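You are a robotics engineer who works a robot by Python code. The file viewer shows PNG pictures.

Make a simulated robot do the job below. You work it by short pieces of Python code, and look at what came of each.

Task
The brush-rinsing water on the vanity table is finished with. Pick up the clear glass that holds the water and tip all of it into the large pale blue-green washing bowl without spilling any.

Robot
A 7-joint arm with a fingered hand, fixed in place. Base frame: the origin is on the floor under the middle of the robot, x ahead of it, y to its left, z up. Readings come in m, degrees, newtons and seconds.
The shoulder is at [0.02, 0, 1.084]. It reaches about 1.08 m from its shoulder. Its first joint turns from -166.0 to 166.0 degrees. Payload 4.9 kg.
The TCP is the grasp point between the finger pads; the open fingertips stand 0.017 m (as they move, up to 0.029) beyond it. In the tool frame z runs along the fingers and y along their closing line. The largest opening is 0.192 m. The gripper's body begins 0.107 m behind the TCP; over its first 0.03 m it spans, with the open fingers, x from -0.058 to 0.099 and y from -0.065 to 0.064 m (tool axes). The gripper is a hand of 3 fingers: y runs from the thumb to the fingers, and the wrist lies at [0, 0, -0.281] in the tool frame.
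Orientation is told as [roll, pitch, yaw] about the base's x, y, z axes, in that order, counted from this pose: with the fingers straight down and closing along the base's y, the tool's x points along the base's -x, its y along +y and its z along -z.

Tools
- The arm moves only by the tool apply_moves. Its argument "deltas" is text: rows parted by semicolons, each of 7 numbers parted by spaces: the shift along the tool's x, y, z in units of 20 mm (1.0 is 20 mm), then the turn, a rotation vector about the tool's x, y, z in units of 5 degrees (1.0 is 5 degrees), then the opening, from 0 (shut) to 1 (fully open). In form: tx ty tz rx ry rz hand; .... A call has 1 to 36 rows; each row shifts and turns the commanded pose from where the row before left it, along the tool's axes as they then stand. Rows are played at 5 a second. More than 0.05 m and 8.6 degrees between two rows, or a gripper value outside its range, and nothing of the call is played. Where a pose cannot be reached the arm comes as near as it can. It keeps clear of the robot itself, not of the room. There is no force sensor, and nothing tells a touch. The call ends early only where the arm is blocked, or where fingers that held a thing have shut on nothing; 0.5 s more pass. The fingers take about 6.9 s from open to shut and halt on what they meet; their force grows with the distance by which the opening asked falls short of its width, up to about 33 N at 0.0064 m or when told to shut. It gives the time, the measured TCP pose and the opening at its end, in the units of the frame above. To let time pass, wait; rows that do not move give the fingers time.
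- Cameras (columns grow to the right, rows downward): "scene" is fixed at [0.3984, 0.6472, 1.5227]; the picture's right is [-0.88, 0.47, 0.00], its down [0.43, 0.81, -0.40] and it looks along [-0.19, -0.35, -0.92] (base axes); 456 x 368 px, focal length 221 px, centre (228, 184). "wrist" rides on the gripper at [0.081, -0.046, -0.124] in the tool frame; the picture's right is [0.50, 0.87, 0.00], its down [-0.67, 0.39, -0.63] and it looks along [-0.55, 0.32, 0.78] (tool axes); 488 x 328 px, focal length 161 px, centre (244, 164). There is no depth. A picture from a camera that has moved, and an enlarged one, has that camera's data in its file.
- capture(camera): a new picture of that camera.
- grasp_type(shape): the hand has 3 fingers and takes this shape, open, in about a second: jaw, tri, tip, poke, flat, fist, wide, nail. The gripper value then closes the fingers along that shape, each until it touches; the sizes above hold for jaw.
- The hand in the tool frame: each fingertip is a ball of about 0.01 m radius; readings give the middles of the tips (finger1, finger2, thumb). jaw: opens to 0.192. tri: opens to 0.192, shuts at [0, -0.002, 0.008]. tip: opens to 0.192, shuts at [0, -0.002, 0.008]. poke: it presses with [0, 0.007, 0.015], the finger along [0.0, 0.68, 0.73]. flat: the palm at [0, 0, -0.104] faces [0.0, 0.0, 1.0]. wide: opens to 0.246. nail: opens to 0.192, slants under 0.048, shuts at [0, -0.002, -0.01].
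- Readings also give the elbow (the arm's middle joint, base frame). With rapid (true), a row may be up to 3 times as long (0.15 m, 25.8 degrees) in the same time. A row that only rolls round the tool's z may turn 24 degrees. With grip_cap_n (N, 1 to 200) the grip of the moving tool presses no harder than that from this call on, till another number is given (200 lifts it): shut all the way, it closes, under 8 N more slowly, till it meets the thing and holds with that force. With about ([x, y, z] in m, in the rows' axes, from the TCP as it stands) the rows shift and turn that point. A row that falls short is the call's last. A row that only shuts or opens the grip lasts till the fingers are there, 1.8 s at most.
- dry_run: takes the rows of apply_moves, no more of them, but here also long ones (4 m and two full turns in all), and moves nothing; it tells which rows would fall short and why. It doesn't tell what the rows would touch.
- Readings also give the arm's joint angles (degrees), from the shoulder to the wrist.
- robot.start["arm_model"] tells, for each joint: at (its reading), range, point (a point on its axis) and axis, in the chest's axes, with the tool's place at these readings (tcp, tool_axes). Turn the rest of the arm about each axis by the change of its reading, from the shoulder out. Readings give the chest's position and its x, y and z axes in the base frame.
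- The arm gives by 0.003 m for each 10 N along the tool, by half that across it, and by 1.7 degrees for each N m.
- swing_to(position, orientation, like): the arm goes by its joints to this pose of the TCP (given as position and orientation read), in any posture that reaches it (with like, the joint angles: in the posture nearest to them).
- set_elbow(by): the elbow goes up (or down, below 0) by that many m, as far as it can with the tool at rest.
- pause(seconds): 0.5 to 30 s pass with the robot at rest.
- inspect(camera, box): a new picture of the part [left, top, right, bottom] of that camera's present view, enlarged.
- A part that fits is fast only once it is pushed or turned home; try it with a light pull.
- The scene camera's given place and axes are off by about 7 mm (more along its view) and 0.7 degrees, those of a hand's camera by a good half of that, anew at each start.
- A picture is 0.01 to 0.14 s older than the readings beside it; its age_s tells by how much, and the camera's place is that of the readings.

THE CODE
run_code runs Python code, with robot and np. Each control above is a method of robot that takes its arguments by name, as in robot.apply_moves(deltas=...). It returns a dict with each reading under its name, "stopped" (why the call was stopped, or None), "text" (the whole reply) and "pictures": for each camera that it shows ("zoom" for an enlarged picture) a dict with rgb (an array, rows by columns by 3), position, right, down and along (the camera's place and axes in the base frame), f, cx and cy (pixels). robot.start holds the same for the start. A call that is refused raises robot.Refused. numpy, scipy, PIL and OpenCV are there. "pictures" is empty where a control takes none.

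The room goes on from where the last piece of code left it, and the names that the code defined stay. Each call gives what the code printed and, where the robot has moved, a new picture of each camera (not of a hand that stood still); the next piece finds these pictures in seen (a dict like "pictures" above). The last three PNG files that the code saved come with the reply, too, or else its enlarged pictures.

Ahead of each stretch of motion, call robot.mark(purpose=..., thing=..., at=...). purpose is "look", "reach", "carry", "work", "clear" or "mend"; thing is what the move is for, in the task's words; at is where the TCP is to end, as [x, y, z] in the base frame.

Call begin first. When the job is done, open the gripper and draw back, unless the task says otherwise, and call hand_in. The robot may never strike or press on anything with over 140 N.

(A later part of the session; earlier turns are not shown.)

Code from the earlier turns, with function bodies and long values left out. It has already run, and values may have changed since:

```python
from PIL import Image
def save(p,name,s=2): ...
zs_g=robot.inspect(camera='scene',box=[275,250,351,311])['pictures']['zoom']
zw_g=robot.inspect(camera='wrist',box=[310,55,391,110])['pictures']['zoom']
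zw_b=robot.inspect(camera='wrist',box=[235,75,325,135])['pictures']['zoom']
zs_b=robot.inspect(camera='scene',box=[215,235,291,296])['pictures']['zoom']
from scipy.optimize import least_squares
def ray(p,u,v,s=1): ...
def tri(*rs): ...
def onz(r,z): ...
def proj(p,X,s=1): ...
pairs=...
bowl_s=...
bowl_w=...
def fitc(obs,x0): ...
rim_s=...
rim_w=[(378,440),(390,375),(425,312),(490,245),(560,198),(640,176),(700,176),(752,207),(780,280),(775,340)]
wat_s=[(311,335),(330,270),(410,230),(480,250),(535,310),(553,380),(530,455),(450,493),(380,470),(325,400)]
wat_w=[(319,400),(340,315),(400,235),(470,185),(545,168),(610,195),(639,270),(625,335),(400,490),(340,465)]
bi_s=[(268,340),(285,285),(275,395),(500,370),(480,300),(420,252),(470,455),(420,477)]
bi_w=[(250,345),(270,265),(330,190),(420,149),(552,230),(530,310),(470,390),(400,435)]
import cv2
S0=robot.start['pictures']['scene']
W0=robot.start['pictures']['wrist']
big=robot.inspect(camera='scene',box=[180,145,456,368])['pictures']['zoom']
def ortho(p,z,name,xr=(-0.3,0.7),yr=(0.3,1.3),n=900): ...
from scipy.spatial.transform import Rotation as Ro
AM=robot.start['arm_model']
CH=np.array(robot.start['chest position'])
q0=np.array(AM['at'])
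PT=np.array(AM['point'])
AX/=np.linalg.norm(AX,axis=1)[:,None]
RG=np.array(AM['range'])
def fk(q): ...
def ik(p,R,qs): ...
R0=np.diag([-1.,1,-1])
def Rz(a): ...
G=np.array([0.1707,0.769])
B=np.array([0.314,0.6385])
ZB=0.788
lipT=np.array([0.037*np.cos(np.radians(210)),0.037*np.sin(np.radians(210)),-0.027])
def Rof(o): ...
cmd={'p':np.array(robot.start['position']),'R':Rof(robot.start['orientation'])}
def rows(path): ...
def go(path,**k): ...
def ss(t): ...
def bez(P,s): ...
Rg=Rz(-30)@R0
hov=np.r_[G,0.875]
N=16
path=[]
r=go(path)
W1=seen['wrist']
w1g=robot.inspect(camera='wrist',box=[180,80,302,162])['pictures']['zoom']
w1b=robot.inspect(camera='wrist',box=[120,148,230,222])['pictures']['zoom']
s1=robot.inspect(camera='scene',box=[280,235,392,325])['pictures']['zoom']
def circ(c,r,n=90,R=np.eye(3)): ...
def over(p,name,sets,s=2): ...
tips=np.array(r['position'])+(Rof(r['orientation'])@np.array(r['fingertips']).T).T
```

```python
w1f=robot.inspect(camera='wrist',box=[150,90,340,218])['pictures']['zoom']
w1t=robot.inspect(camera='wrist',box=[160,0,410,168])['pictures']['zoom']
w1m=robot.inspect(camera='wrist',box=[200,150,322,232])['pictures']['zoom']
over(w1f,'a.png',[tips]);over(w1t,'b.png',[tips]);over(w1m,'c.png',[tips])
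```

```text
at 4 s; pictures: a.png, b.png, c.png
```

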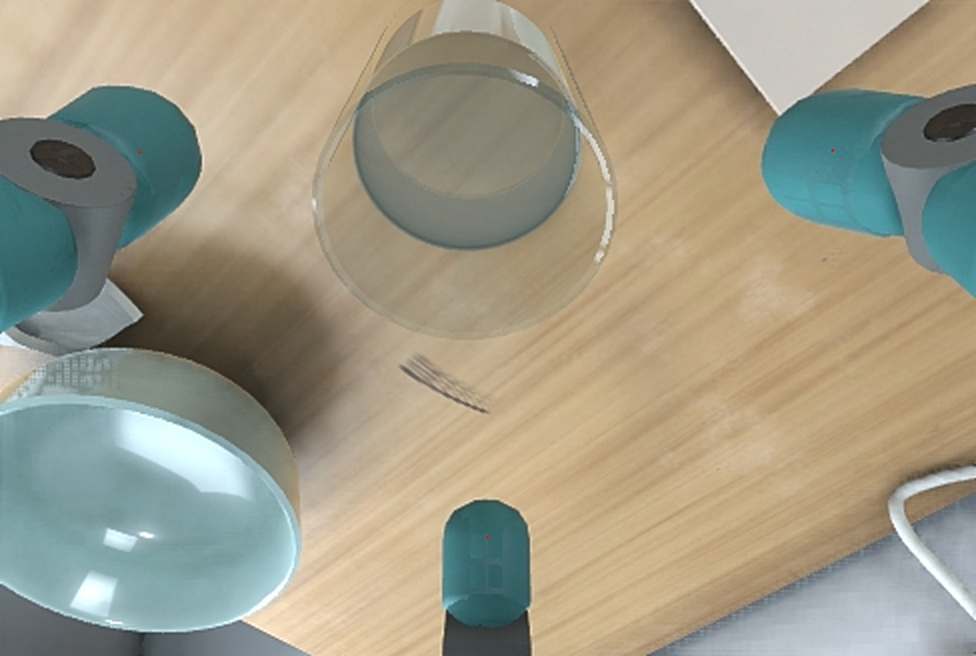

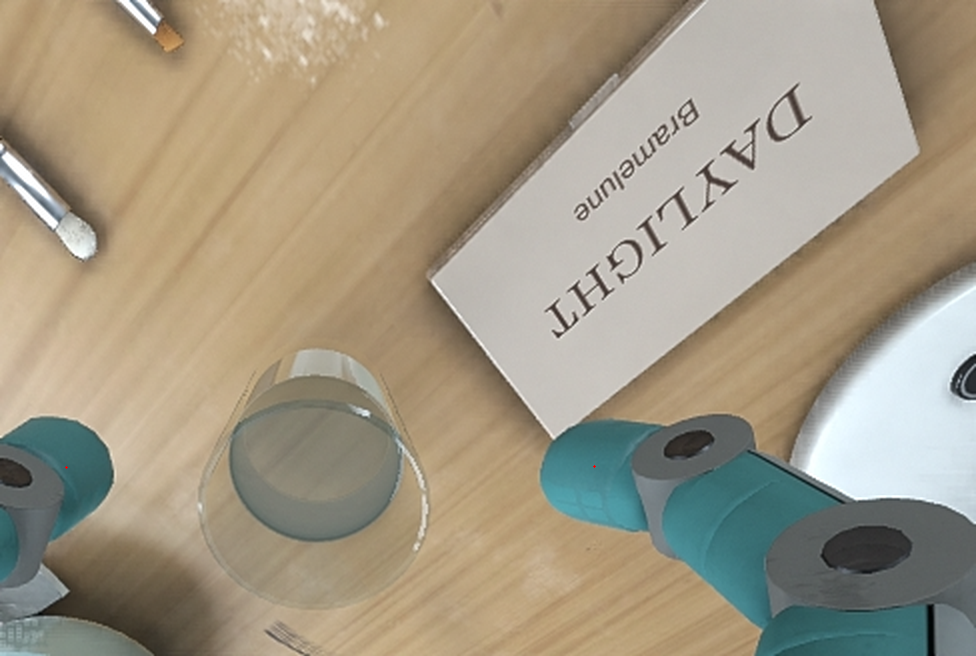

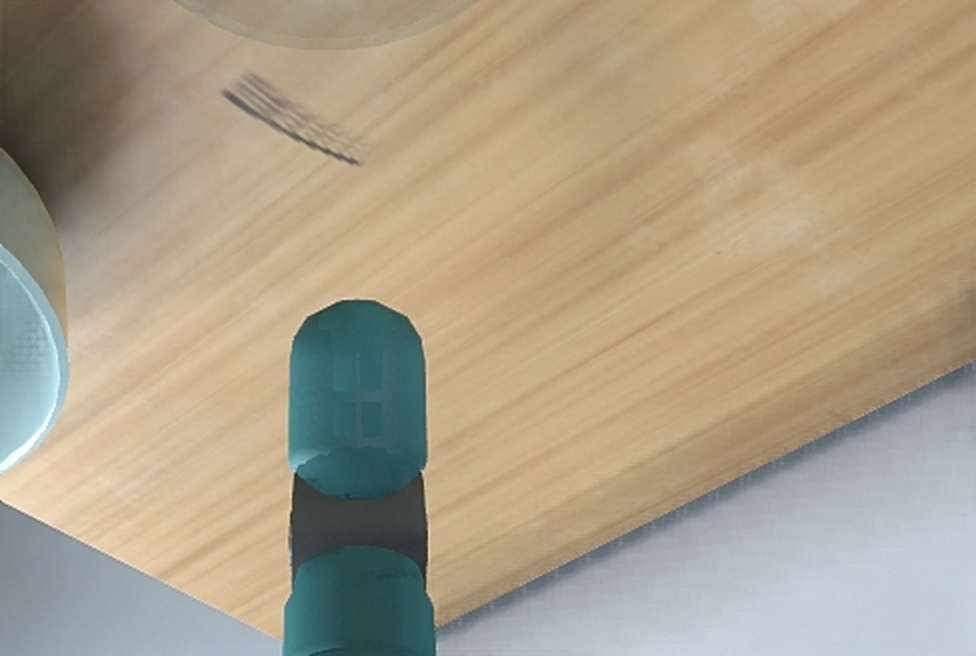

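```python
def adj(p,x):
    C=np.stack([p['right'],p['down'],p['along']],1);C2=C@Ro.from_rotvec(x[3:]).as_matrix()
    q=dict(p);q['position']=p['position']+C@x[:3];q['right'],q['down'],q['along']=C2.T;return q
P={k:[('s',*a),('w',*b)] for k,(a,b) in pairs.items()}
P['mark'].append(('w',w1m,224,92));P['palTL'].append(('w',w1t,432,281));P['brush'].append(('w',w1t,169,38));P['dot'].append(('w',w1t,497,8));P['speck'].append(('w',w1t,379,20))
rim_1=[(245,400),(258,325),(320,235),(400,190),(485,177),(570,190),(650,238),(705,320),(722,400),(700,490),(600,583),(490,609),(370,583),(280,505)]
wat_1=[(310,290),(330,210),(400,148),(490,128),(580,150),(650,220),(667,300),(640,385),(570,450),(490,470),(400,447),(330,370)]
bi_1=[(490,75),(420,94),(560,96),(340,240),(370,325),(490,390),(580,358),(640,250)]
bowl_1=[(148,300),(180,237),(260,185),(380,168),(500,182),(620,228),(720,297),(775,370),(786,430),(760,498),(680,555),(550,580),(400,560),(280,505),(185,420)]
C={'bowl':([('s',zs_b,bowl_s),('w',zw_b,bowl_w),('w',w1b,bowl_1)],[*B,.788,.066]),
'rim':([('s',zs_g,rim_s),('w',zw_g,rim_w),('w',w1g,rim_1)],[*G,.813,.037]),
'water':([('s',zs_g,wat_s),('w',zw_g,wat_w),('w',w1g,wat_1)],[*G,.774,.031]),
'botin':([('s',zs_g,bi_s),('w',zw_g,bi_w),('w',w1g,bi_1)],[*G,.74,.031])}
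K=[('w',w1f,833,153,tips[0]),('w',w1m,358,367,tips[1]),('w',w1f,134,153,tips[2]),('s',s1,314,163,tips[2]),('s',s1,175,480,tips[1])]
x0=np.r_[np.zeros(12),np.concatenate([tri(ray(*a,2),ray(*b,2))[0] for a,b in pairs.values()]),np.concatenate([c[1] for c in C.values()])]
def res(x):
    A={'s':x[:6],'w':x[6:12]};o=[*(x[:3]/[.005,.005,.01]),*(x[3:6]/np.radians(.5)),*(x[6:9]/.003),*(x[9:12]/np.radians(.3))];i=12
    for k,ob in P.items():
        for c,p,u,v in ob:o+=list((proj(adj(p,A[c]),x[i:i+3],2)-[u,v])/(2*p['f'])/(.001 if c=='s' else .002))
        i+=3
    for k,(ob,_) in C.items():
        for c,p,pts in ob:
            pp=adj(p,A[c])
            for u,v in pts:
                q=onz(ray(pp,u,v,2),x[i+2]);o.append((np.hypot(*(q[:2]-x[i:i+2]))-x[i+3])/.0015)
        i+=4
    for c,p,u,v,X in K:o+=list((proj(adj(p,A[c]),X,2)-[u,v])/(2*p['f'])/(.002 if c=='s' else .005))
    return np.array(o)
sol=least_squares(res,x0,x_scale=.001);x=sol.x;CAL={'s':x[:6],'w':x[6:12]}
print(np.std(sol.fun),x[:3],np.degrees(x[3:6]),x[6:9],np.degrees(x[9:12]))
i=12
for k in P:print(k,x[i:i+3]);i+=3
FIT={}
for k in C:print(k,x[i:i+4]);FIT[k]=x[i:i+4];i+=4
```

```text
0.3774772496160567 [0.0018 0.0011 0.0022] [ 0.2491  0.0925 -0.4042] [-0.0003 -0.0008  0.0005] [-0.0907  0.2793  0.2991]
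dot [0.05   0.8175 0.7408]
powtop [0.0212 0.731  0.7419]
speck [0.0527 0.7836 0.7406]
palTL [0.1177 0.8044 0.7545]
palTR [0.0268 0.8957 0.7538]
brush [0.057  0.7222 0.744 ]
mark [0.2814 0.7366 0.7402]
bowl [0.3103 0.6374 0.7995 0.0648]
rim [0.1698 0.7645 0.8242 0.0358]
water [0.1696 0.7648 0.7871 0.0307]
botin [0.1701 0.7644 0.7532 0.0304]
at 4 s; pictures: none, as the robot has not moved
```

```python
G=np.array([0.170,0.7645]);B=FIT['bowl'][:2];ZB=FIT['bowl'][2];RB=FIT['bowl'][3];ZT=0.741;ZR=0.8242
gp=np.array([G[0]+0.0008,G[1],0.796])
N=8;p0=cmd['p'].copy()
path=[(bez([p0,np.r_[gp[:2],0.84],gp],ss(i/N)),Rg,0.6-0.12*i/N) for i in range(1,N+1)]
robot.mark(purpose='reach',thing='the clear glass that holds the water',at=list(gp))
path+=[(gp,Rg,0.0),(gp,Rg,0.0)]
r=go(path,grip_cap_n=18)
```

```text
time_s: 8.1
position: [0.1695, 0.7647, 0.7935]
orientation: [-0.2, -0.2, -29.8]
finger_gap: 0.0619
shape: jaw
fingertips: [[0.0348, 0.02, 0.0064], [-0.0339, 0.0196, 0.0072], [0.0003, -0.04, 0.0058]]
joint angles: [-83.9, 73.5, 1.8, 29.0, -0.1, 75.8, 23.7]
elbow: [0.0591, 0.3552, 1.1433]
joints allow a turn about the tool's z of: [140.0, -190.0]
chest position: [-0.0009, -0.0, 1.0835]
chest axes: [[1.0, 0.0, 0.0], [0.0, 1.0, -0.0002], [0.0, 0.0002, 1.0]]
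err [-0.0013  0.0002 -0.0025] [-0.2731 -0.0737  0.1997]
at 8 s; pictures: scene, wrist
```

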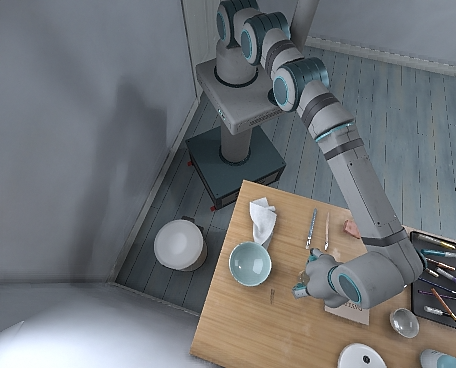

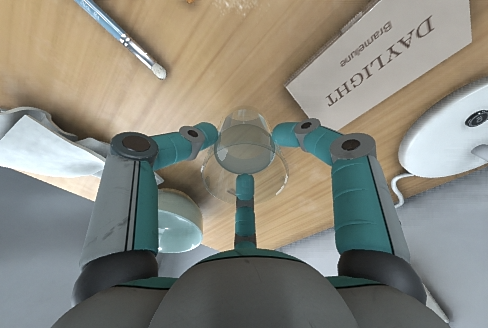

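```python
rG=r;W2=seen['wrist']
w2g=robot.inspect(camera='wrist',box=[160,95,330,210])['pictures']['zoom']
w2f=robot.inspect(camera='wrist',box=[50,90,400,326])['pictures']['zoom']
s2=robot.inspect(camera='scene',box=[280,235,392,325])['pictures']['zoom']
tips=np.array(r['position'])+(Rof(r['orientation'])@np.array(r['fingertips']).T).T
over(adj(w2g,CAL['w']),'a.png',[circ([*G,ZR],.0358,40),circ([*G,ZT],.032,40),tips])
over(adj(w2f,CAL['w']),'b.png',[tips]);over(adj(s2,CAL['s']),'c.png',[tips])
```

```text
at 8 s; pictures: a.png, b.png, c.png
```

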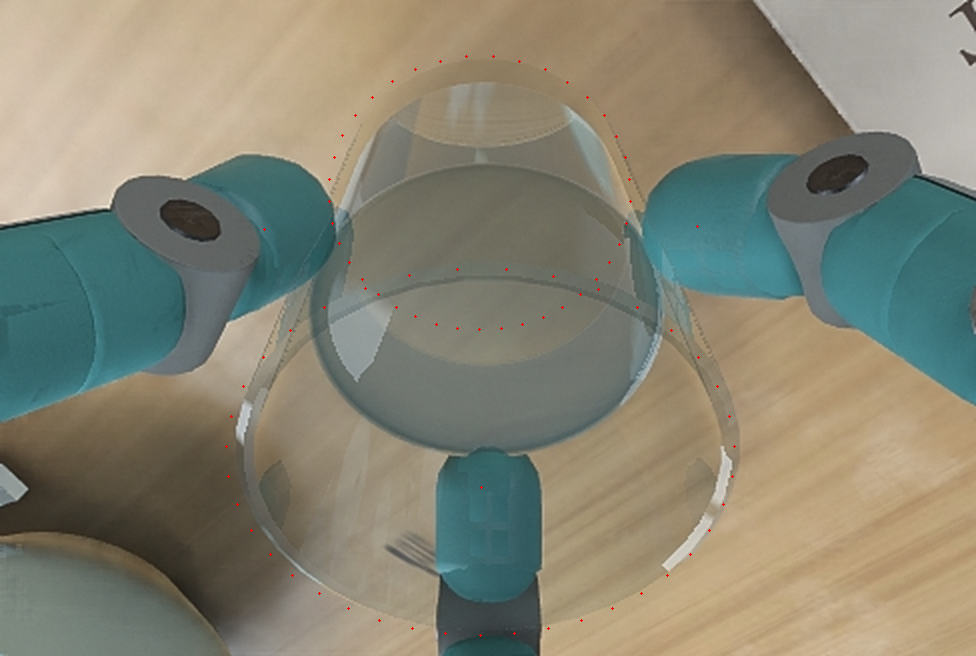

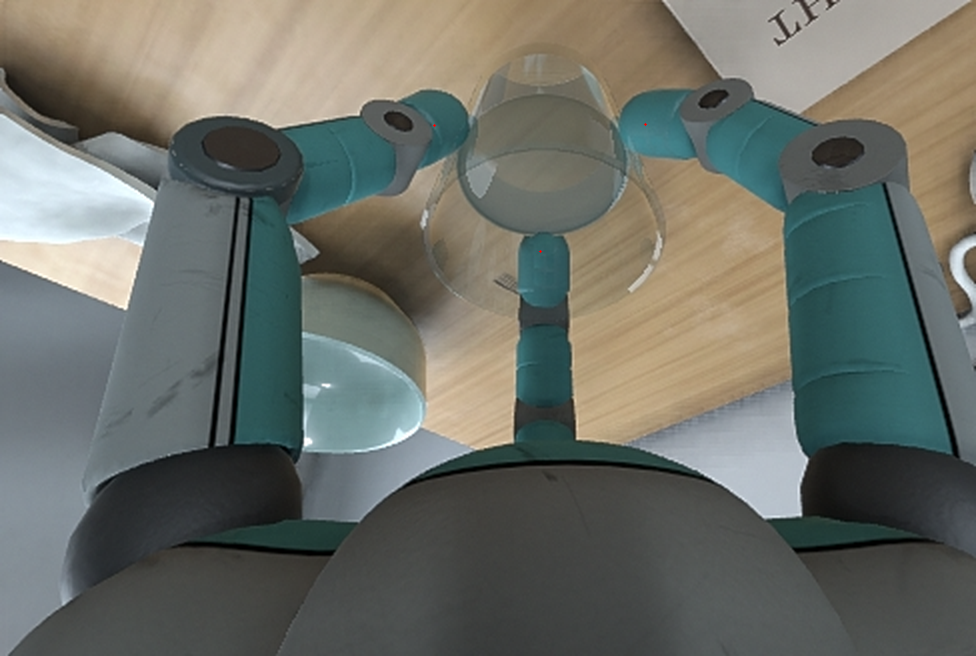

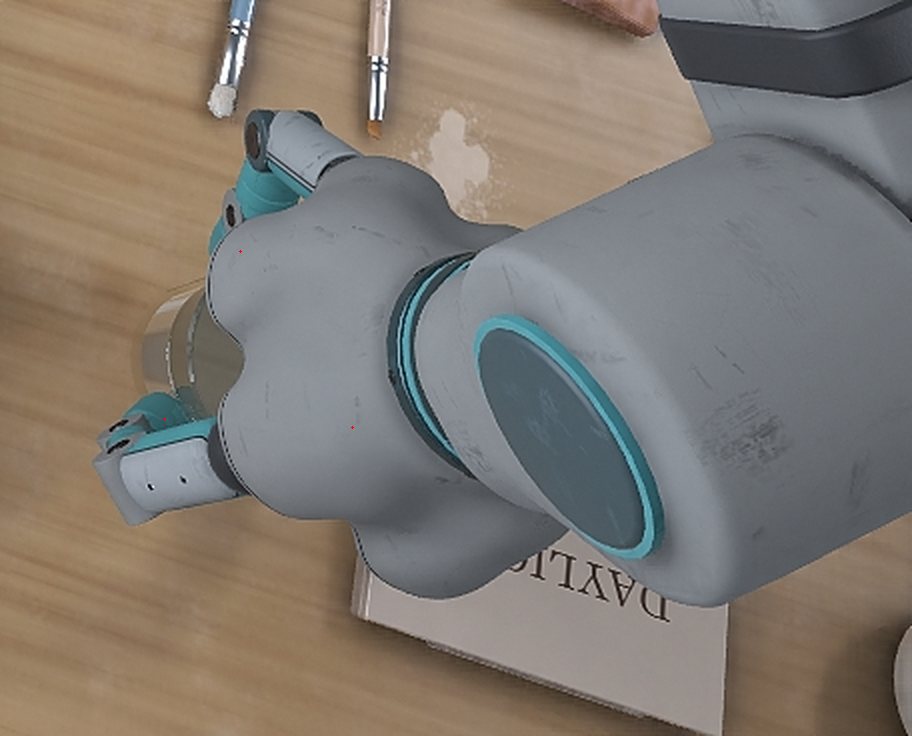

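```python
pm=np.array(rG['position']);Rm=Rof(rG['orientation'])
def toolray(p,u,v):
    o,d=ray(adj(p,CAL['w']),u,v,2);return Rm.T@(o-pm),Rm.T@d
for nm,uv in(('kn',(241,148)),('dj',(397,121))):
    o,d=toolray(w2f,*uv);print(nm,o+d*(0.012-o[0])/d[0])
for nm,uv in(('kn',(254,138)),('dj',(231,213))):
    o,d=ray(adj(s2,CAL['s']),*uv,2);o=Rm.T@(o-pm);d=Rm.T@d;print(nm,o+d*(-0.012-o[0])/d[0])
rim_2=[(235,440),(255,375),(320,310),(400,278),(485,268),(570,278),(650,312),(715,370),(740,450),(710,535),(630,600),(560,627),(410,626),(330,592),(262,525)]
fr=fitc([(adj(w2g,CAL['w']),rim_2),(adj(w1g,CAL['w']),rim_1)],[*G,ZR,.036]);print(fr, Rm.T@(fr[0][:3]-pm))
zr=-(ZR-pm[2]);zb=pm[2]-ZT;print(zr,zb)
```

```text
kn [ 0.012  -0.0733 -0.0508]
dj [ 0.012  -0.0505 -0.0193]
kn [-0.012  -0.0745 -0.0547]
dj [-0.012  -0.0514 -0.023 ]
(array([0.1701, 0.765 , 0.8237, 0.0358]), np.float64(0.0004414025142849606)) [-0.0005  0.0004 -0.0302]
-0.03070000000000006 0.05249999999999999
at 8 s; pictures: none, as the robot has not moved
```

```python
zr=-0.0303;zb=0.0525
def rad(ph):return np.array([np.cos(np.radians(ph)),np.sin(np.radians(ph)),0])
lipT=rad(210)*0.035+[0,0,zr]
M={'glass':[],'fing':[],'body':[]}
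for z in np.linspace(zr,zb,15):
    for p in circ([0,0,z],np.interp(z,[zr,zb],[.036,.032]),48):M['glass'].append([*p,0])
for ph in(30,150,270):
    ch=[(.04,.007,.011),(.051,-.02,.013),(.074,-.052,.015),(.05,-.105,.016),(.045,-.15,.02)]
    for a,b in zip(ch,ch[1:]):
        for t in np.linspace(0,1,8):
            c=np.array(a)*(1-t)+np.array(b)*t;M['fing'].append([*(rad(ph)*c[0]+[0,0,c[1]]),c[2]])
for z in np.linspace(-.104,-.33,20):
    for p in circ([0,0,z],.065,48):M['body'].append([*p,0])
M={k:np.array(v) for k,v in M.items()}
bowlP=np.concatenate([circ([*B,ZB-h],RB*np.sqrt(1-(h/.07)**2),90) for h in np.linspace(0,.058,10)])
from scipy.spatial import cKDTree
bt=cKDTree(bowlP)
def clear(p,R):
    o={}
    for k,m in M.items():
        X=p+m[:,:3]@R.T;o[k]=(round(float((bt.query(X)[0]-m[:,3]).min()),3),round(float((X[:,2]-m[:,3]).min()-ZT),3))
    return o
az=-60;dd=rad(az);ax=np.cross([0,0,1],dd)
from scipy.interpolate import PchipInterpolator as PC
TH=[0,25,48,70,90,110]
fo=PC(TH,[-.06,-.036,-.022,-.016,-.006,.012]);fh=PC(TH,[.104,.088,.056,.038,.042,.056])
def pour(th):
    R=Ro.from_rotvec(ax*np.radians(th)).as_matrix()@Rg
    lip=np.r_[B,ZB+fh(th)]+dd*fo(th);return lip-R@lipT,R
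# water left against tilt
zz,aa,bb=np.meshgrid(np.linspace(0,.071,72),np.linspace(-.034,.034,69),np.linspace(-.034,.034,69))
ins=np.hypot(aa,bb)<=np.interp(zz,[0,.071],[.0298,.0333]);print('V',(ins&(zz<.034)).sum()/1000)
q=np.array(rG['joint angles'])
for th in [0,10,20,30,40,45,50,55,60,65,70,75,80,85,90,100,110]:
    t=np.radians(th);V=(ins&((zz-.071)*np.cos(t)-(aa-.0333)*np.sin(t)<0)).sum()/1000
    p,R=pour(th);q,e=ik(p,R,q);print(th,V,p,clear(p,R),q.round(0))
```

```text
V 103.251
0 221.915 [0.2628 0.7197 0.8732] {'glass': (0.021, 0.08), 'fing': (0.058, 0.114), 'body': (0.178, 0.236)} [-76.  61.   4.  39.  -0.  77.  16.]
10 203.535 [0.2658 0.7145 0.8753] {'glass': (0.019, 0.077), 'fing': (0.056, 0.113), 'body': (0.171, 0.225)} [-73.  50.   9.  50.   8.  64.  10.]
20 182.509 [0.2687 0.7095 0.8753] {'glass': (0.017, 0.074), 'fing': (0.052, 0.11), 'body': (0.158, 0.21)} [-70.  43.  13.  57.  19.  56.   1.]
30 159.498 [0.2714 0.7048 0.8731] {'glass': (0.017, 0.071), 'fing': (0.047, 0.105), 'body': (0.136, 0.19)} [-66.  39.  16.  61.  32.  50. -12.]
40 132.065 [0.2742 0.6999 0.8656] {'glass': (0.016, 0.064), 'fing': (0.037, 0.095), 'body': (0.106, 0.163)} [-62.  37.  20.  63.  47.  48. -27.]
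45 115.101 [0.2756 0.6975 0.8623] {'glass': (0.015, 0.062), 'fing': (0.033, 0.091), 'body': (0.092, 0.149)} [-59.  36.  21.  63.  55.  49. -35.]
50 96.831 [0.2768 0.6955 0.8607] {'glass': (0.016, 0.061), 'fing': (0.031, 0.089), 'body': (0.079, 0.137)} [-57.  36.  23.  63.  63.  50. -43.]
55 77.387 [0.2779 0.6935 0.8591] {'glass': (0.016, 0.062), 'fing': (0.028, 0.087), 'body': (0.066, 0.125)} [-55.  37.  25.  63.  70.  52. -50.]
60 59.226 [0.2791 0.6915 0.8579] {'glass': (0.017, 0.063), 'fing': (0.027, 0.085), 'body': (0.054, 0.113)} [-53.  38.  27.  62.  76.  55. -56.]
65 43.245 [0.2804 0.6892 0.8579] {'glass': (0.018, 0.066), 'fing': (0.026, 0.085), 'body': (0.044, 0.102)} [-51.  39.  28.  61.  81.  59. -61.]
70 29.189 [0.2821 0.6863 0.86  ] {'glass': (0.021, 0.071), 'fing': (0.028, 0.087), 'body': (0.035, 0.094)} [-50.  40.  29.  61.  86.  63. -66.]
75 17.449 [0.2841 0.6828 0.8638] {'glass': (0.026, 0.078), 'fing': (0.027, 0.086), 'body': (0.029, 0.087)} [-48.  42.  30.  60.  90.  67. -69.]
80 7.896 [0.2865 0.6787 0.8679] {'glass': (0.031, 0.086), 'fing': (0.026, 0.085), 'body': (0.023, 0.081)} [-47.  44.  31.  59.  94.  71. -72.]
85 1.315 [0.2892 0.674  0.8722] {'glass': (0.037, 0.095), 'fing': (0.025, 0.084), 'body': (0.017, 0.076)} [-46.  46.  32.  57.  97.  75. -75.]
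90 0.0 [0.2921 0.6689 0.8765] {'glass': (0.044, 0.1), 'fing': (0.025, 0.083), 'body': (0.012, 0.071)} [-45.  48.  32.  56. 101.  80. -77.]
100 0.0 [0.2993 0.6564 0.8866] {'glass': (0.06, 0.105), 'fing': (0.027, 0.077), 'body': (0.007, 0.024)} [-43.  53.  33.  53. 106.  89. -79.]
110 0.0 [0.308  0.6413 0.8988] {'glass': (0.073, 0.114), 'fing': (0.03, 0.065), 'body': (0.007, -0.016)} [-42.  58.  32.  49. 112.  98. -80.]
at 8 s; pictures: none, as the robot has not moved
```

```python
fh=PC(TH,[.104,.088,.056,.038,.047,.064])
pe,Re=pour(32);N=18;path=[]
for i in range(1,N+1):
    t=i/N;s=ss(t)
    p=bez([gp,np.r_[gp[:2],.885],np.r_[(gp[:2]*.55+pe[:2]*.45),.885],pe],s)
    th=32*ss(np.clip((t-.35)/.65,0,1))
    path.append((p,Ro.from_rotvec(ax*np.radians(th)).as_matrix()@Rg,0.0))
cl=[clear(p,R)['glass'][0] for p,R,_ in path];print(cl)
test=path+[(*pour(th),0.0) for th in np.linspace(38,110,13)]
d=robot.dry_run(deltas=rows(test))['text'];print(d)
if min(cl)>.012 and d.startswith('every row'):
    robot.mark(purpose='carry',thing='the clear glass that holds the water',at=list(pe))
    r=go(path)
    w3g=robot.inspect(camera='wrist',box=[160,95,330,210])['pictures']['zoom']
    s3=robot.inspect(camera='scene',box=[210,220,322,310])['pictures']['zoom']
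    def gl(r):
        p=np.array(r['position']);R=Rof(r['orientation'])
        return [circ(p+R@[0,0,zr],.0358,40,R),circ(p+R@[0,0,zb],.032,40,R),circ([*B,ZB],RB,50)]
    over(adj(w3g,CAL['w']),'a.png',gl(r));over(adj(s3,CAL['s']),'b.png',gl(r));over(adj(r['pictures']['wrist'],CAL['w']),'c.png',gl(r))
```

```text
[0.089, 0.089, 0.089, 0.088, 0.086, 0.082, 0.076, 0.071, 0.065, 0.058, 0.051, 0.043, 0.036, 0.029, 0.024, 0.02, 0.018, 0.017]
every row is in reach
fingertips at the last pose, as now bent (base frame): [[0.311, 0.635, 0.947], [0.331, 0.67, 0.891], [0.271, 0.636, 0.89]]
time_s: 12.3
position: [0.2714, 0.7036, 0.8727]
orientation: [17.2, 27.2, -25.9]
finger_gap: 0.062
shape: jaw
fingertips: [[0.034, 0.0191, 0.0066], [-0.0339, 0.0196, 0.0072], [0.0003, -0.04, 0.0058]]
joint angles: [-65.3, 37.6, 17.6, 61.2, 34.6, 49.5, -14.2]
elbow: [0.1337, 0.2562, 1.2989]
joints allow a turn about the tool's z of: [180.0, -160.0]
chest position: [-0.0009, -0.0, 1.0835]
chest axes: [[1.0, 0.0, -0.0001], [0.0, 1.0, -0.0002], [0.0001, 0.0002, 1.0]]
err [-0.0006 -0.0002  0.0009] [-0.1718 -0.0476 -0.078 ]
Traceback (most recent call last):
  File "code16", line 19, in <module>
    over(adj(w3g,CAL['w']),'a.png',gl(r));over(adj(s3,CAL['s']),'b.png',gl(r));over(adj(r['pictures']['wrist'],CAL['w']),'c.png',gl(r))
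                                                                                        ~~~~~~~~~~~~~^^^^^^^^^
KeyError: 'wrist'
at 13 s; pictures: scene, wrist, a.png, b.png
```

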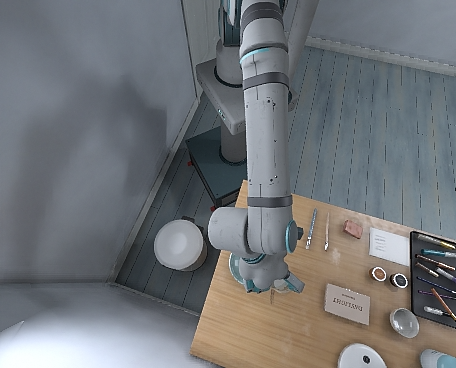

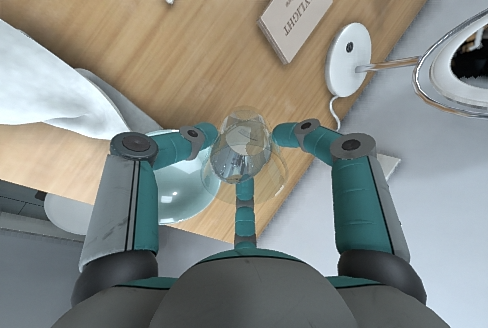

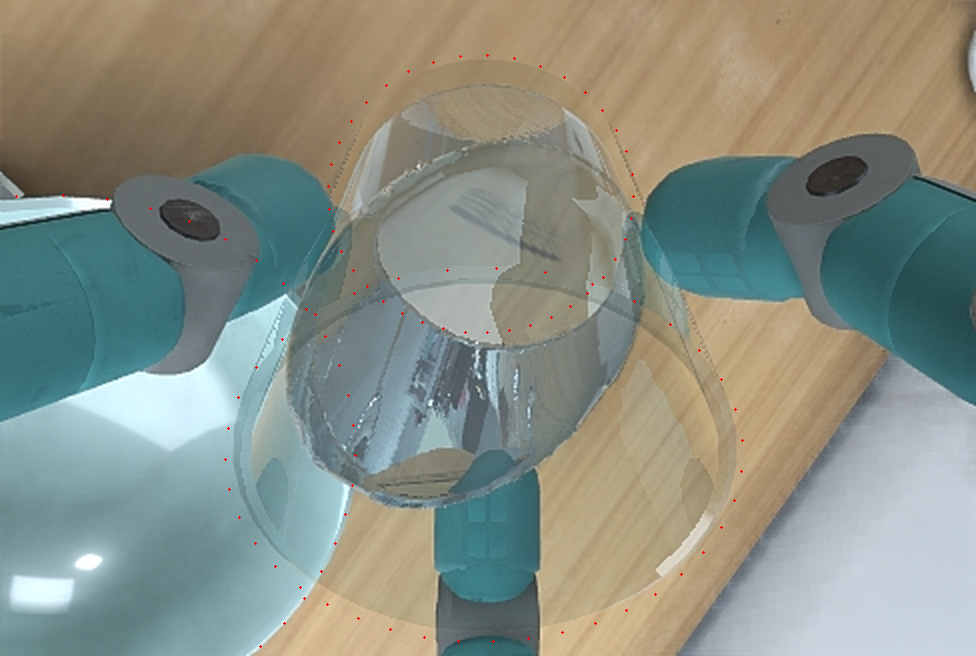

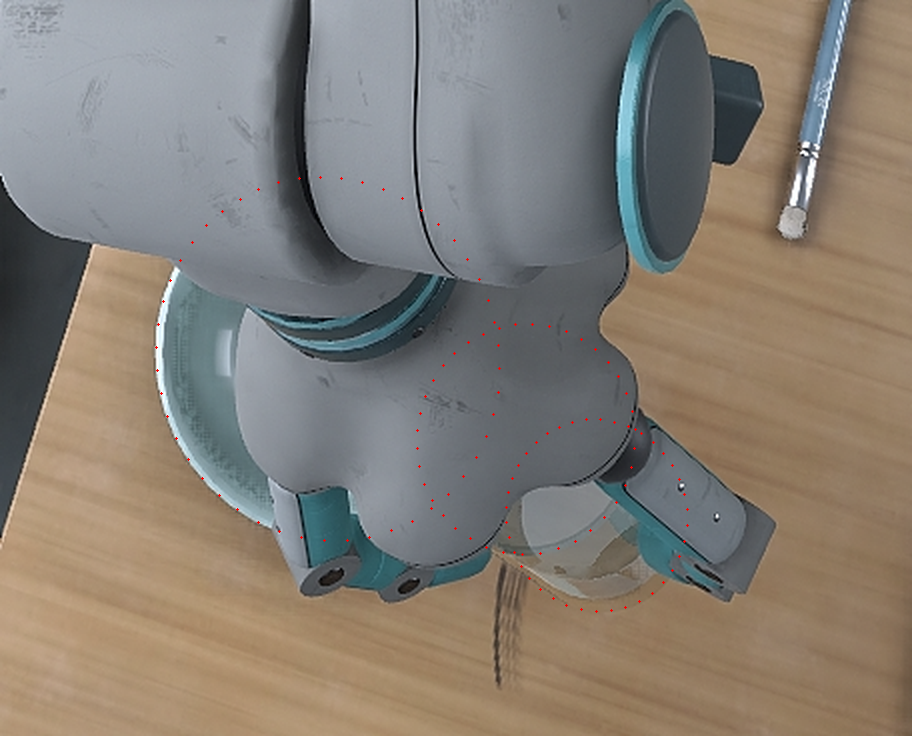

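```python
inc=[1.5,3,3.5,3,2.5]+[1.9]*23+[2.4,3,3.4,3.5,3.4,2.6,1.7,0.8]
ths=32+np.cumsum(inc)
path=[(*pour(min(th,110)),0.0) for th in ths]
d=robot.dry_run(deltas=rows(path))['text'];print(d, min(min(v[0] for v in clear(p,R).values()) for p,R,_ in path))
if d.startswith('every row'):
    robot.mark(purpose='work',thing='tip the water into the large pale blue-green washing bowl',at=list(path[-1][0]))
    r=go(path)
    r=robot.pause(seconds=1.0)
    w4g=robot.inspect(camera='wrist',box=[140,95,330,262])['pictures']['zoom']
    s4=robot.inspect(camera='scene',box=[205,220,317,310])['pictures']['zoom']
    save(w4g,'a.png');save(s4,'b.png')
```

```text
every row is in reach
fingertips at the last pose, as now bent (base frame): [[0.311, 0.635, 0.946], [0.33, 0.67, 0.891], [0.271, 0.636, 0.89]] 0.012
time_s: 21.2
position: [0.3076, 0.641, 0.9062]
orientation: [125.9, 54.6, 60.6]
finger_gap: 0.062
shape: jaw
fingertips: [[0.034, 0.0191, 0.0066], [-0.0339, 0.0196, 0.0072], [0.0003, -0.04, 0.0058]]
joint angles: [-42.0, 56.1, 33.8, 49.4, 111.9, 97.6, -79.9]
elbow: [0.2695, 0.2215, 1.1464]
joints allow a turn about the tool's z of: [250.0, -90.0]
chest position: [-0.0008, -0.0001, 1.0835]
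chest axes: [[1.0, 0.0, -0.0001], [0.0, 1.0, -0.0001], [0.0001, 0.0001, 1.0]]
err [-0.0004 -0.0003 -0.0006] [-0.1578 -0.0126  0.0818]
at 22 s; pictures: scene, wrist, a.png, b.png
```

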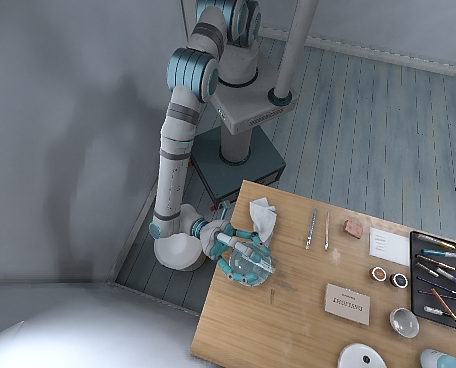

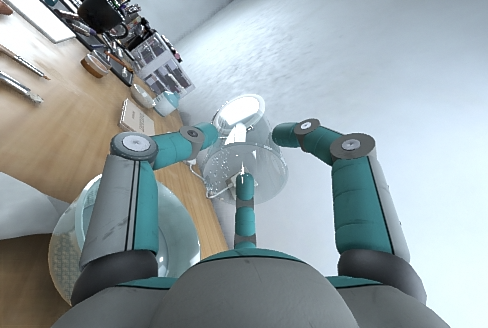

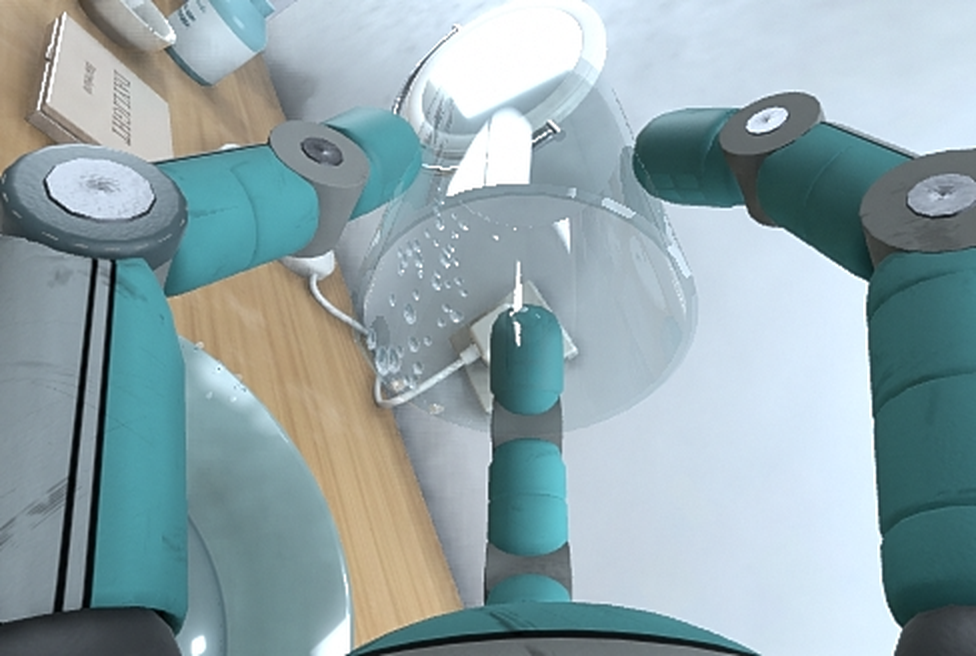

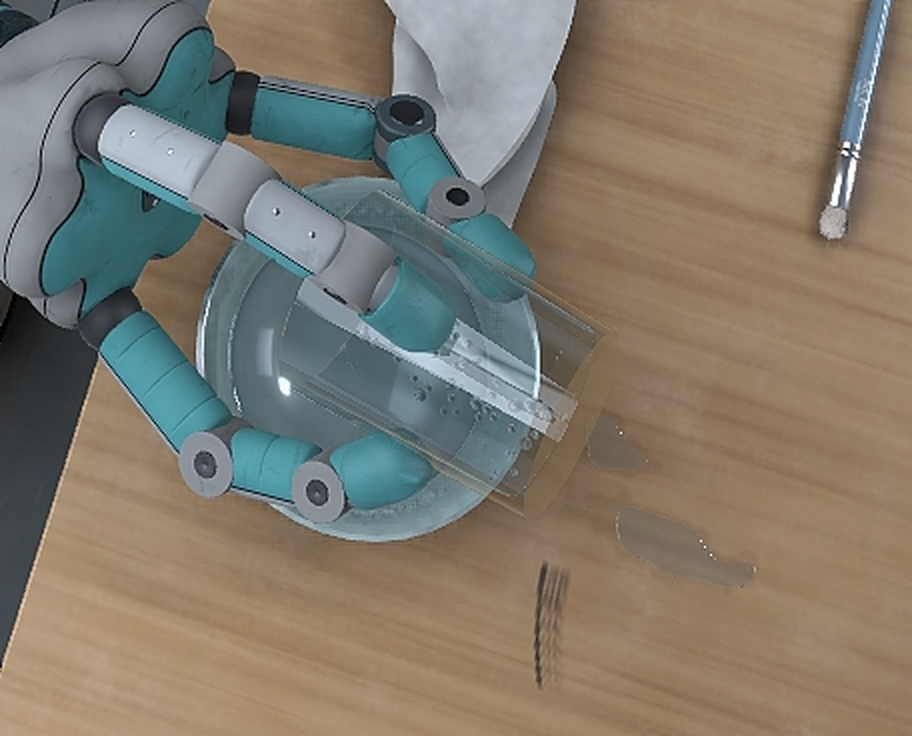

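```python
s5=robot.inspect(camera='scene',box=[250,250,326,311])['pictures']['zoom']
save(s5,'a.png')
w5=robot.inspect(camera='wrist',box=[180,140,290,214])['pictures']['zoom'];save(w5,'b.png')
w6=robot.inspect(camera='wrist',box=[0,100,250,328])['pictures']['zoom'];save(w6,'c.png')
for poly in([(620,509),(650,510),(697,535),(716,558),(755,566),(750,585),(720,588),(660,572),(620,545)],[(590,425),(612,418),(630,442),(649,460),(640,471),(590,463)]):
    Q=np.array([onz(ray(adj(s4,CAL['s']),u,v,2),ZT)[:2] for u,v in poly]);print(Q.mean(0),cv2.contourArea((Q*100).astype(np.float32)),'cm2')
for th in(45,50,55,60,70,80,85):
    p,R=pour(th);print(th,p+R@(rad(210)*.032+[0,0,zb]))
```

```text
[0.2297 0.7589] 7.629974005641998 cm2
[0.2325 0.7141] 2.9079176615559845 cm2
45 [0.2683 0.7101 0.8026]
50 [0.267  0.7125 0.8025]
55 [0.2656 0.7149 0.8028]
60 [0.2643 0.717  0.8039]
70 [0.2629 0.7196 0.812 ]
80 [0.2634 0.7186 0.8291]
85 [0.2644 0.7169 0.8392]
at 22 s; pictures: a.png, b.png, c.png
```

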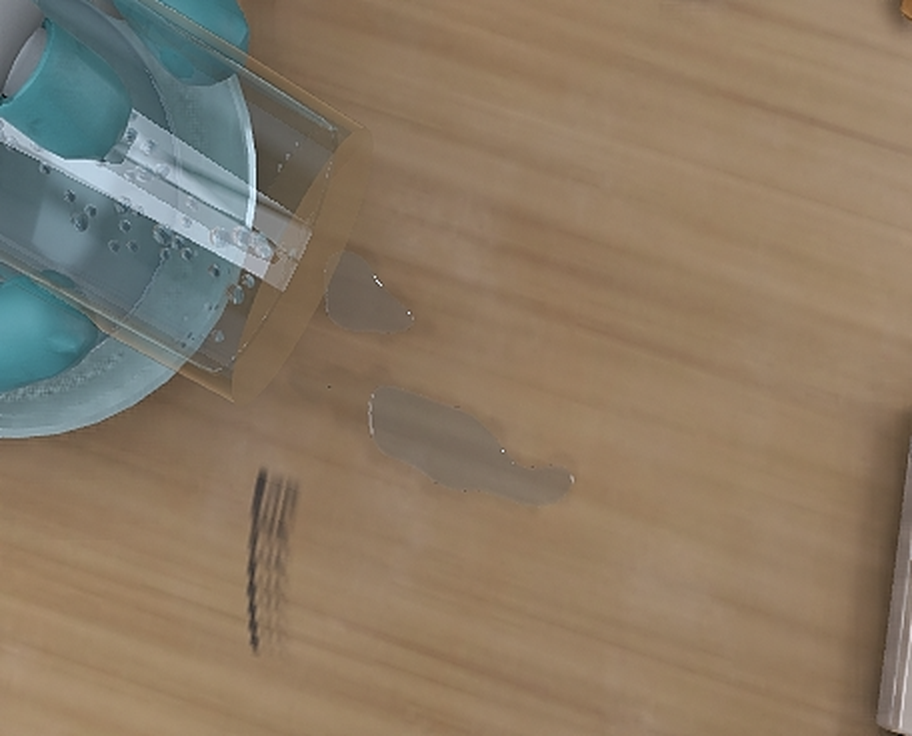

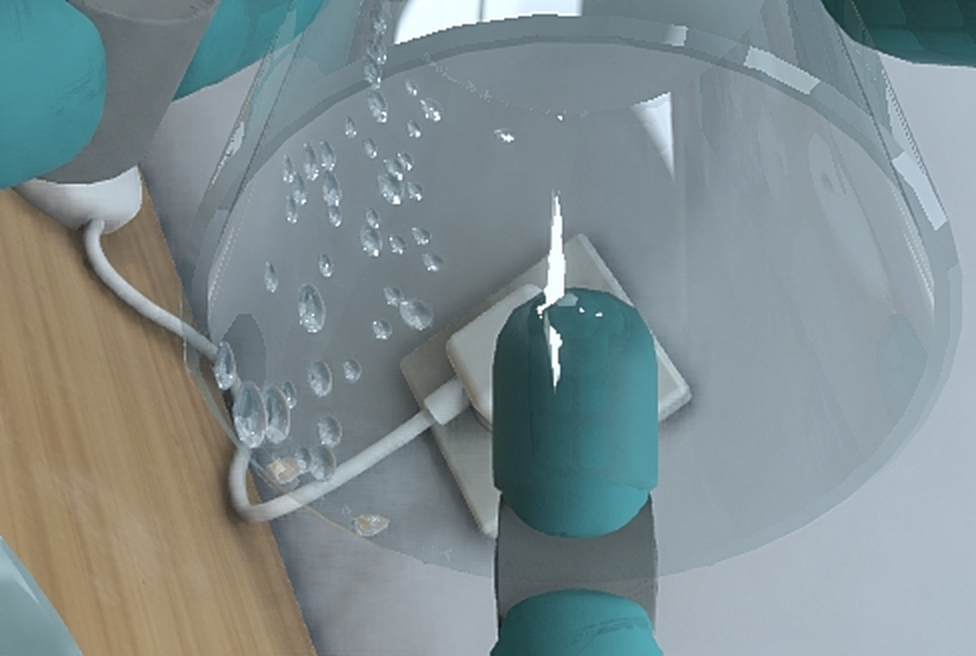

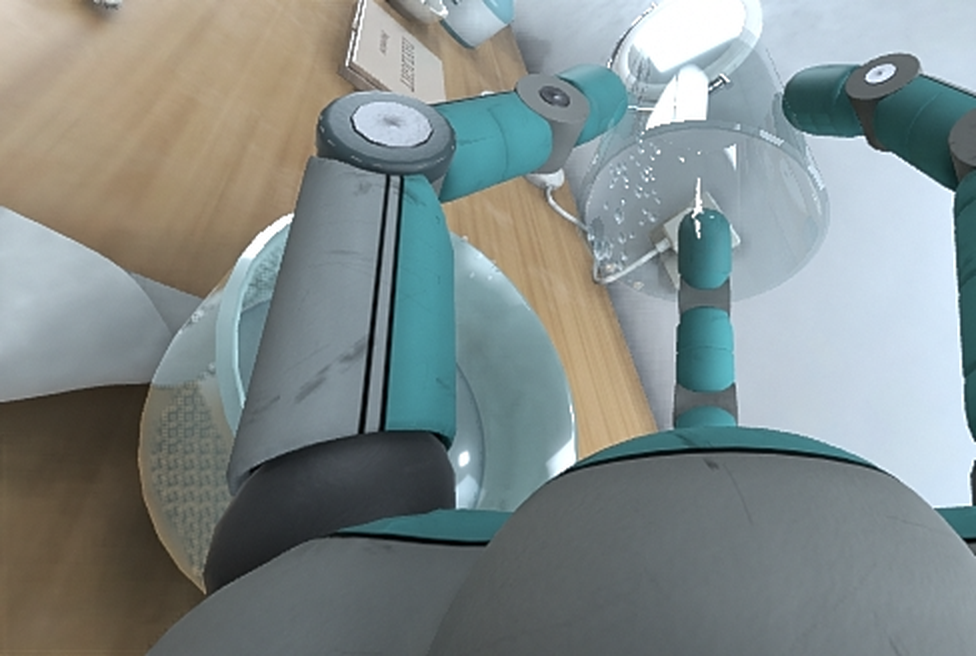

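```python
pd=np.array([gp[0],gp[1],0.7942]);p0=cmd['p'].copy();N=32;path=[]
for i in range(1,N+1):
    t=i/N;s=ss(t)
    p=bez([p0,np.r_[p0[:2]-dd*0.06,.895],np.r_[pd[:2],.91],np.r_[pd[:2],.86],pd],s)
    th=110*(1-ss(min(1,i/23)))
    path.append((p,Ro.from_rotvec(ax*np.radians(th)).as_matrix()@Rg,0.0))
cl=[clear(p,R) for p,R,_ in path]
mn=min(min(v[0] for v in c.values()) for c in cl);print(mn,[c['glass'] for c in cl])
d=robot.dry_run(deltas=rows(path))['text'];print(d)
if mn>=.012 and d.startswith('every row'):
    robot.mark(purpose='carry',thing='the emptied clear glass, back to its place',at=list(pd))
    r=go(path)
    w7=robot.inspect(camera='wrist',box=[160,95,330,210])['pictures']['zoom']
    s7=robot.inspect(camera='scene',box=[215,225,327,315])['pictures']['zoom']
    over(adj(w7,CAL['w']),'a.png',[circ([*G,ZR],.0358,40),circ([*G,ZT],.032,40)]);save(s7,'b.png')
```

```text
Traceback (most recent call last):
  File "code19", line 4, in <module>
    p=bez([p0,np.r_[p0[:2]-dd*0.06,.895],np.r_[pd[:2],.91],np.r_[pd[:2],.86],pd],s)
                    ~~~~~~^~~~~~~~
ValueError: operands could not be broadcast together with shapes (2,) (3,)
at 22 s; pictures: none, as the robot has not moved
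```

```python
path=[]
for i in range(1,N+1):
    t=i/N;s=ss(t)
    p=bez([p0,np.r_[p0[:2]-dd[:2]*0.06,.905],np.r_[pd[:2],.91],np.r_[pd[:2],.86],pd],s)
    th=110*(1-ss(min(1,i/23)))
    path.append((p,Ro.from_rotvec(ax*np.radians(th)).as_matrix()@Rg,0.0))
cl=[clear(p,R) for p,R,_ in path]
mn=min(min(v[0] for v in c.values()) for c in cl);print(mn,[c['glass'] for c in cl])
d=robot.dry_run(deltas=rows(path))['text'];print(d)
if mn>=.012 and d.startswith('every row'):
    robot.mark(purpose='carry',thing='the emptied clear glass, back to its place',at=list(pd))
    r=go(path)
    w7=robot.inspect(camera='wrist',box=[160,95,330,210])['pictures']['zoom']
    s7=robot.inspect(camera='scene',box=[215,225,327,315])['pictures']['zoom']
    over(adj(w7,CAL['w']),'a.png',[circ([*G,ZR],.0358,40),circ([*G,ZT],.032,40)]);save(s7,'b.png')
```

```text
0.013 [(0.08, 0.122), (0.081, 0.122), (0.082, 0.123), (0.081, 0.124), (0.078, 0.126), (0.075, 0.129), (0.071, 0.129), (0.069, 0.124), (0.066, 0.118), (0.066, 0.113), (0.066, 0.108), (0.067, 0.103), (0.07, 0.099), (0.072, 0.095), (0.075, 0.091), (0.078, 0.087), (0.08, 0.083), (0.082, 0.078), (0.083, 0.073), (0.084, 0.068), (0.085, 0.062), (0.087, 0.055), (0.088, 0.047), (0.089, 0.039), (0.09, 0.031), (0.09, 0.024), (0.09, 0.018), (0.09, 0.012), (0.089, 0.007), (0.089, 0.004), (0.089, 0.001), (0.089, 0.001)]
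every row is in reach
fingertips at the last pose, as now bent (base frame): [[0.15, 0.799, 0.787], [0.209, 0.765, 0.787], [0.15, 0.73, 0.787]]
time_s: 28.7
position: [0.1711, 0.7639, 0.7954]
orientation: [0.2, 0.0, -30.0]
finger_gap: 0.062
shape: jaw
fingertips: [[0.034, 0.0191, 0.0066], [-0.0339, 0.0196, 0.0072], [0.0003, -0.04, 0.0058]]
joint angles: [-83.9, 72.5, 2.6, 29.8, 0.0, 74.8, 24.0]
elbow: [0.0596, 0.3569, 1.1464]
joints allow a turn about the tool's z of: [140.0, -190.0]
chest position: [-0.0009, -0.0, 1.0835]
chest axes: [[1.0, 0.0, 0.0], [0.0, 1.0, -0.0002], [0.0, 0.0002, 1.0]]
err [ 0.0003 -0.0006  0.0012] [ 0.1732 -0.1    -0.    ]
at 29 s; pictures: scene, wrist, a.png, b.png
```

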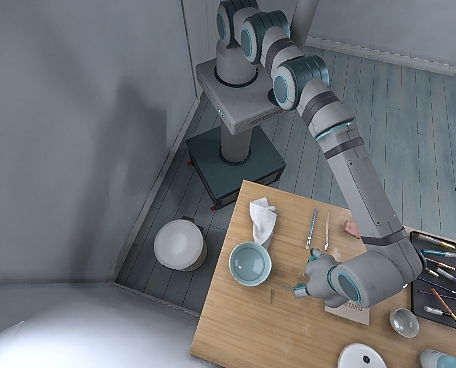

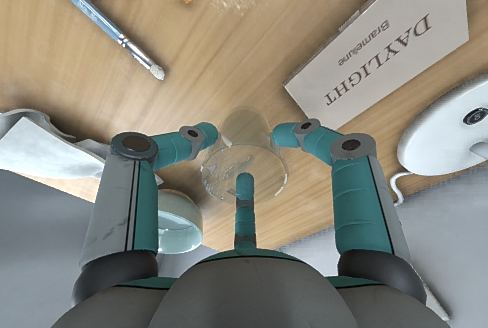

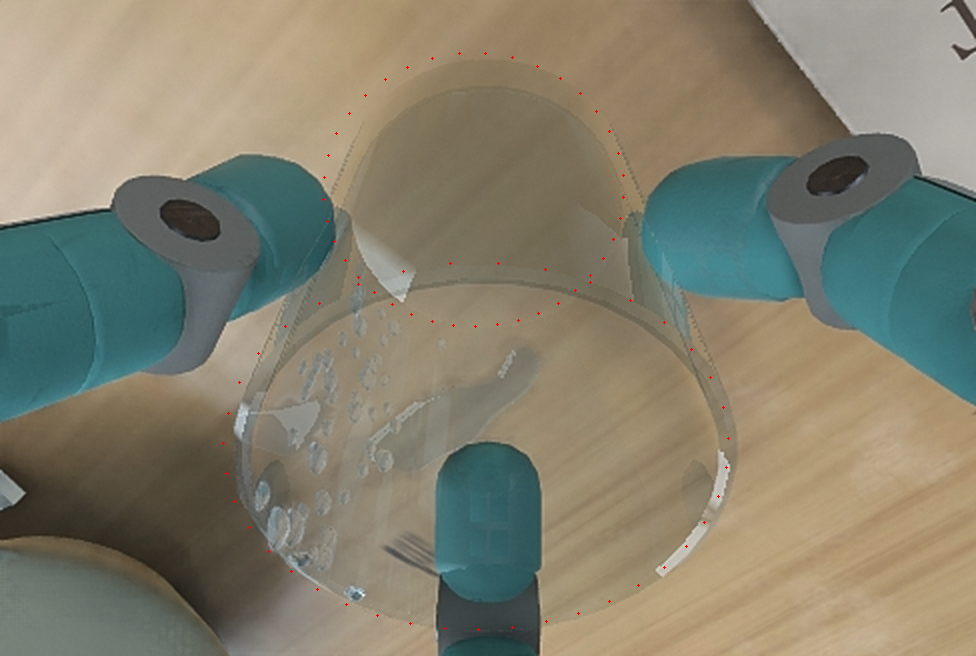

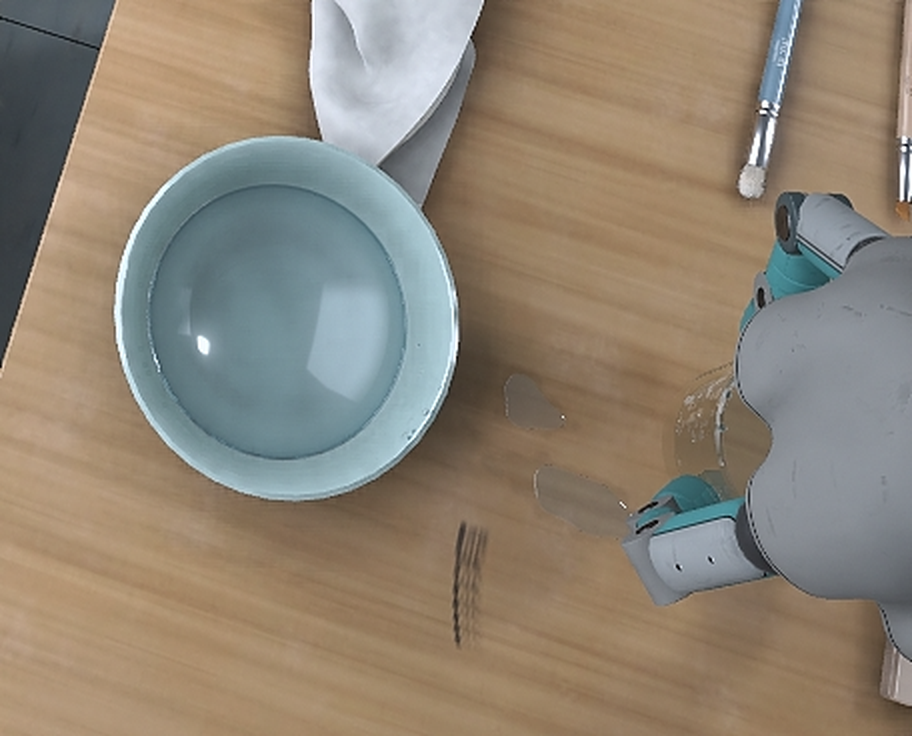

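```python
pd2=pd-[0,0,.0015];pf=np.array([0.15,0.70,0.98])
robot.mark(purpose='clear',thing='the emptied clear glass',at=list(pf))
path=[(pd2,Rg,0.0),(pd2,Rg,0.52)]
N=12
for i in range(1,N+1):
    path.append((bez([pd2,np.r_[pd2[:2],.90],np.r_[pd2[:2],.95],pf],ss(i/N)),Rg,0.52+0.33*i/N))
r=go(path)
s8=robot.inspect(camera='scene',box=[220,230,340,310])['pictures']['zoom']
s9=robot.inspect(camera='scene',box=[180,145,456,368])['pictures']['zoom']
w8=robot.inspect(camera='wrist',box=[140,50,350,191])['pictures']['zoom']
save(s8,'a.png');save(w8,'b.png');Image.fromarray(np.hstack([big['rgb'],s9['rgb']])).resize((1368,552),Image.LANCZOS).save('c.png')
```

```text
time_s: 32.7
position: [0.149, 0.701, 0.9808]
orientation: [0.0, 0.2, -30.1]
finger_gap: 0.1621
shape: jaw
fingertips: [[0.0786, 0.0465, 0.0079], [-0.0791, 0.0465, 0.0077], [0.0009, -0.0921, 0.0078]]
joint angles: [-85.0, 43.1, 6.5, 51.2, 0.1, 79.0, 25.1]
elbow: [0.0445, 0.2828, 1.3053]
joints allow a turn about the tool's z of: [140.0, -190.0]
chest position: [-0.0009, -0.0001, 1.0835]
chest axes: [[1.0, 0.0, 0.0], [0.0, 1.0, -0.0001], [0.0, 0.0001, 1.0]]
err [-0.001   0.001   0.0008] [ 0.1002  0.1731 -0.1   ]
at 33 s; pictures: scene, wrist, a.png, b.png, c.png
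```

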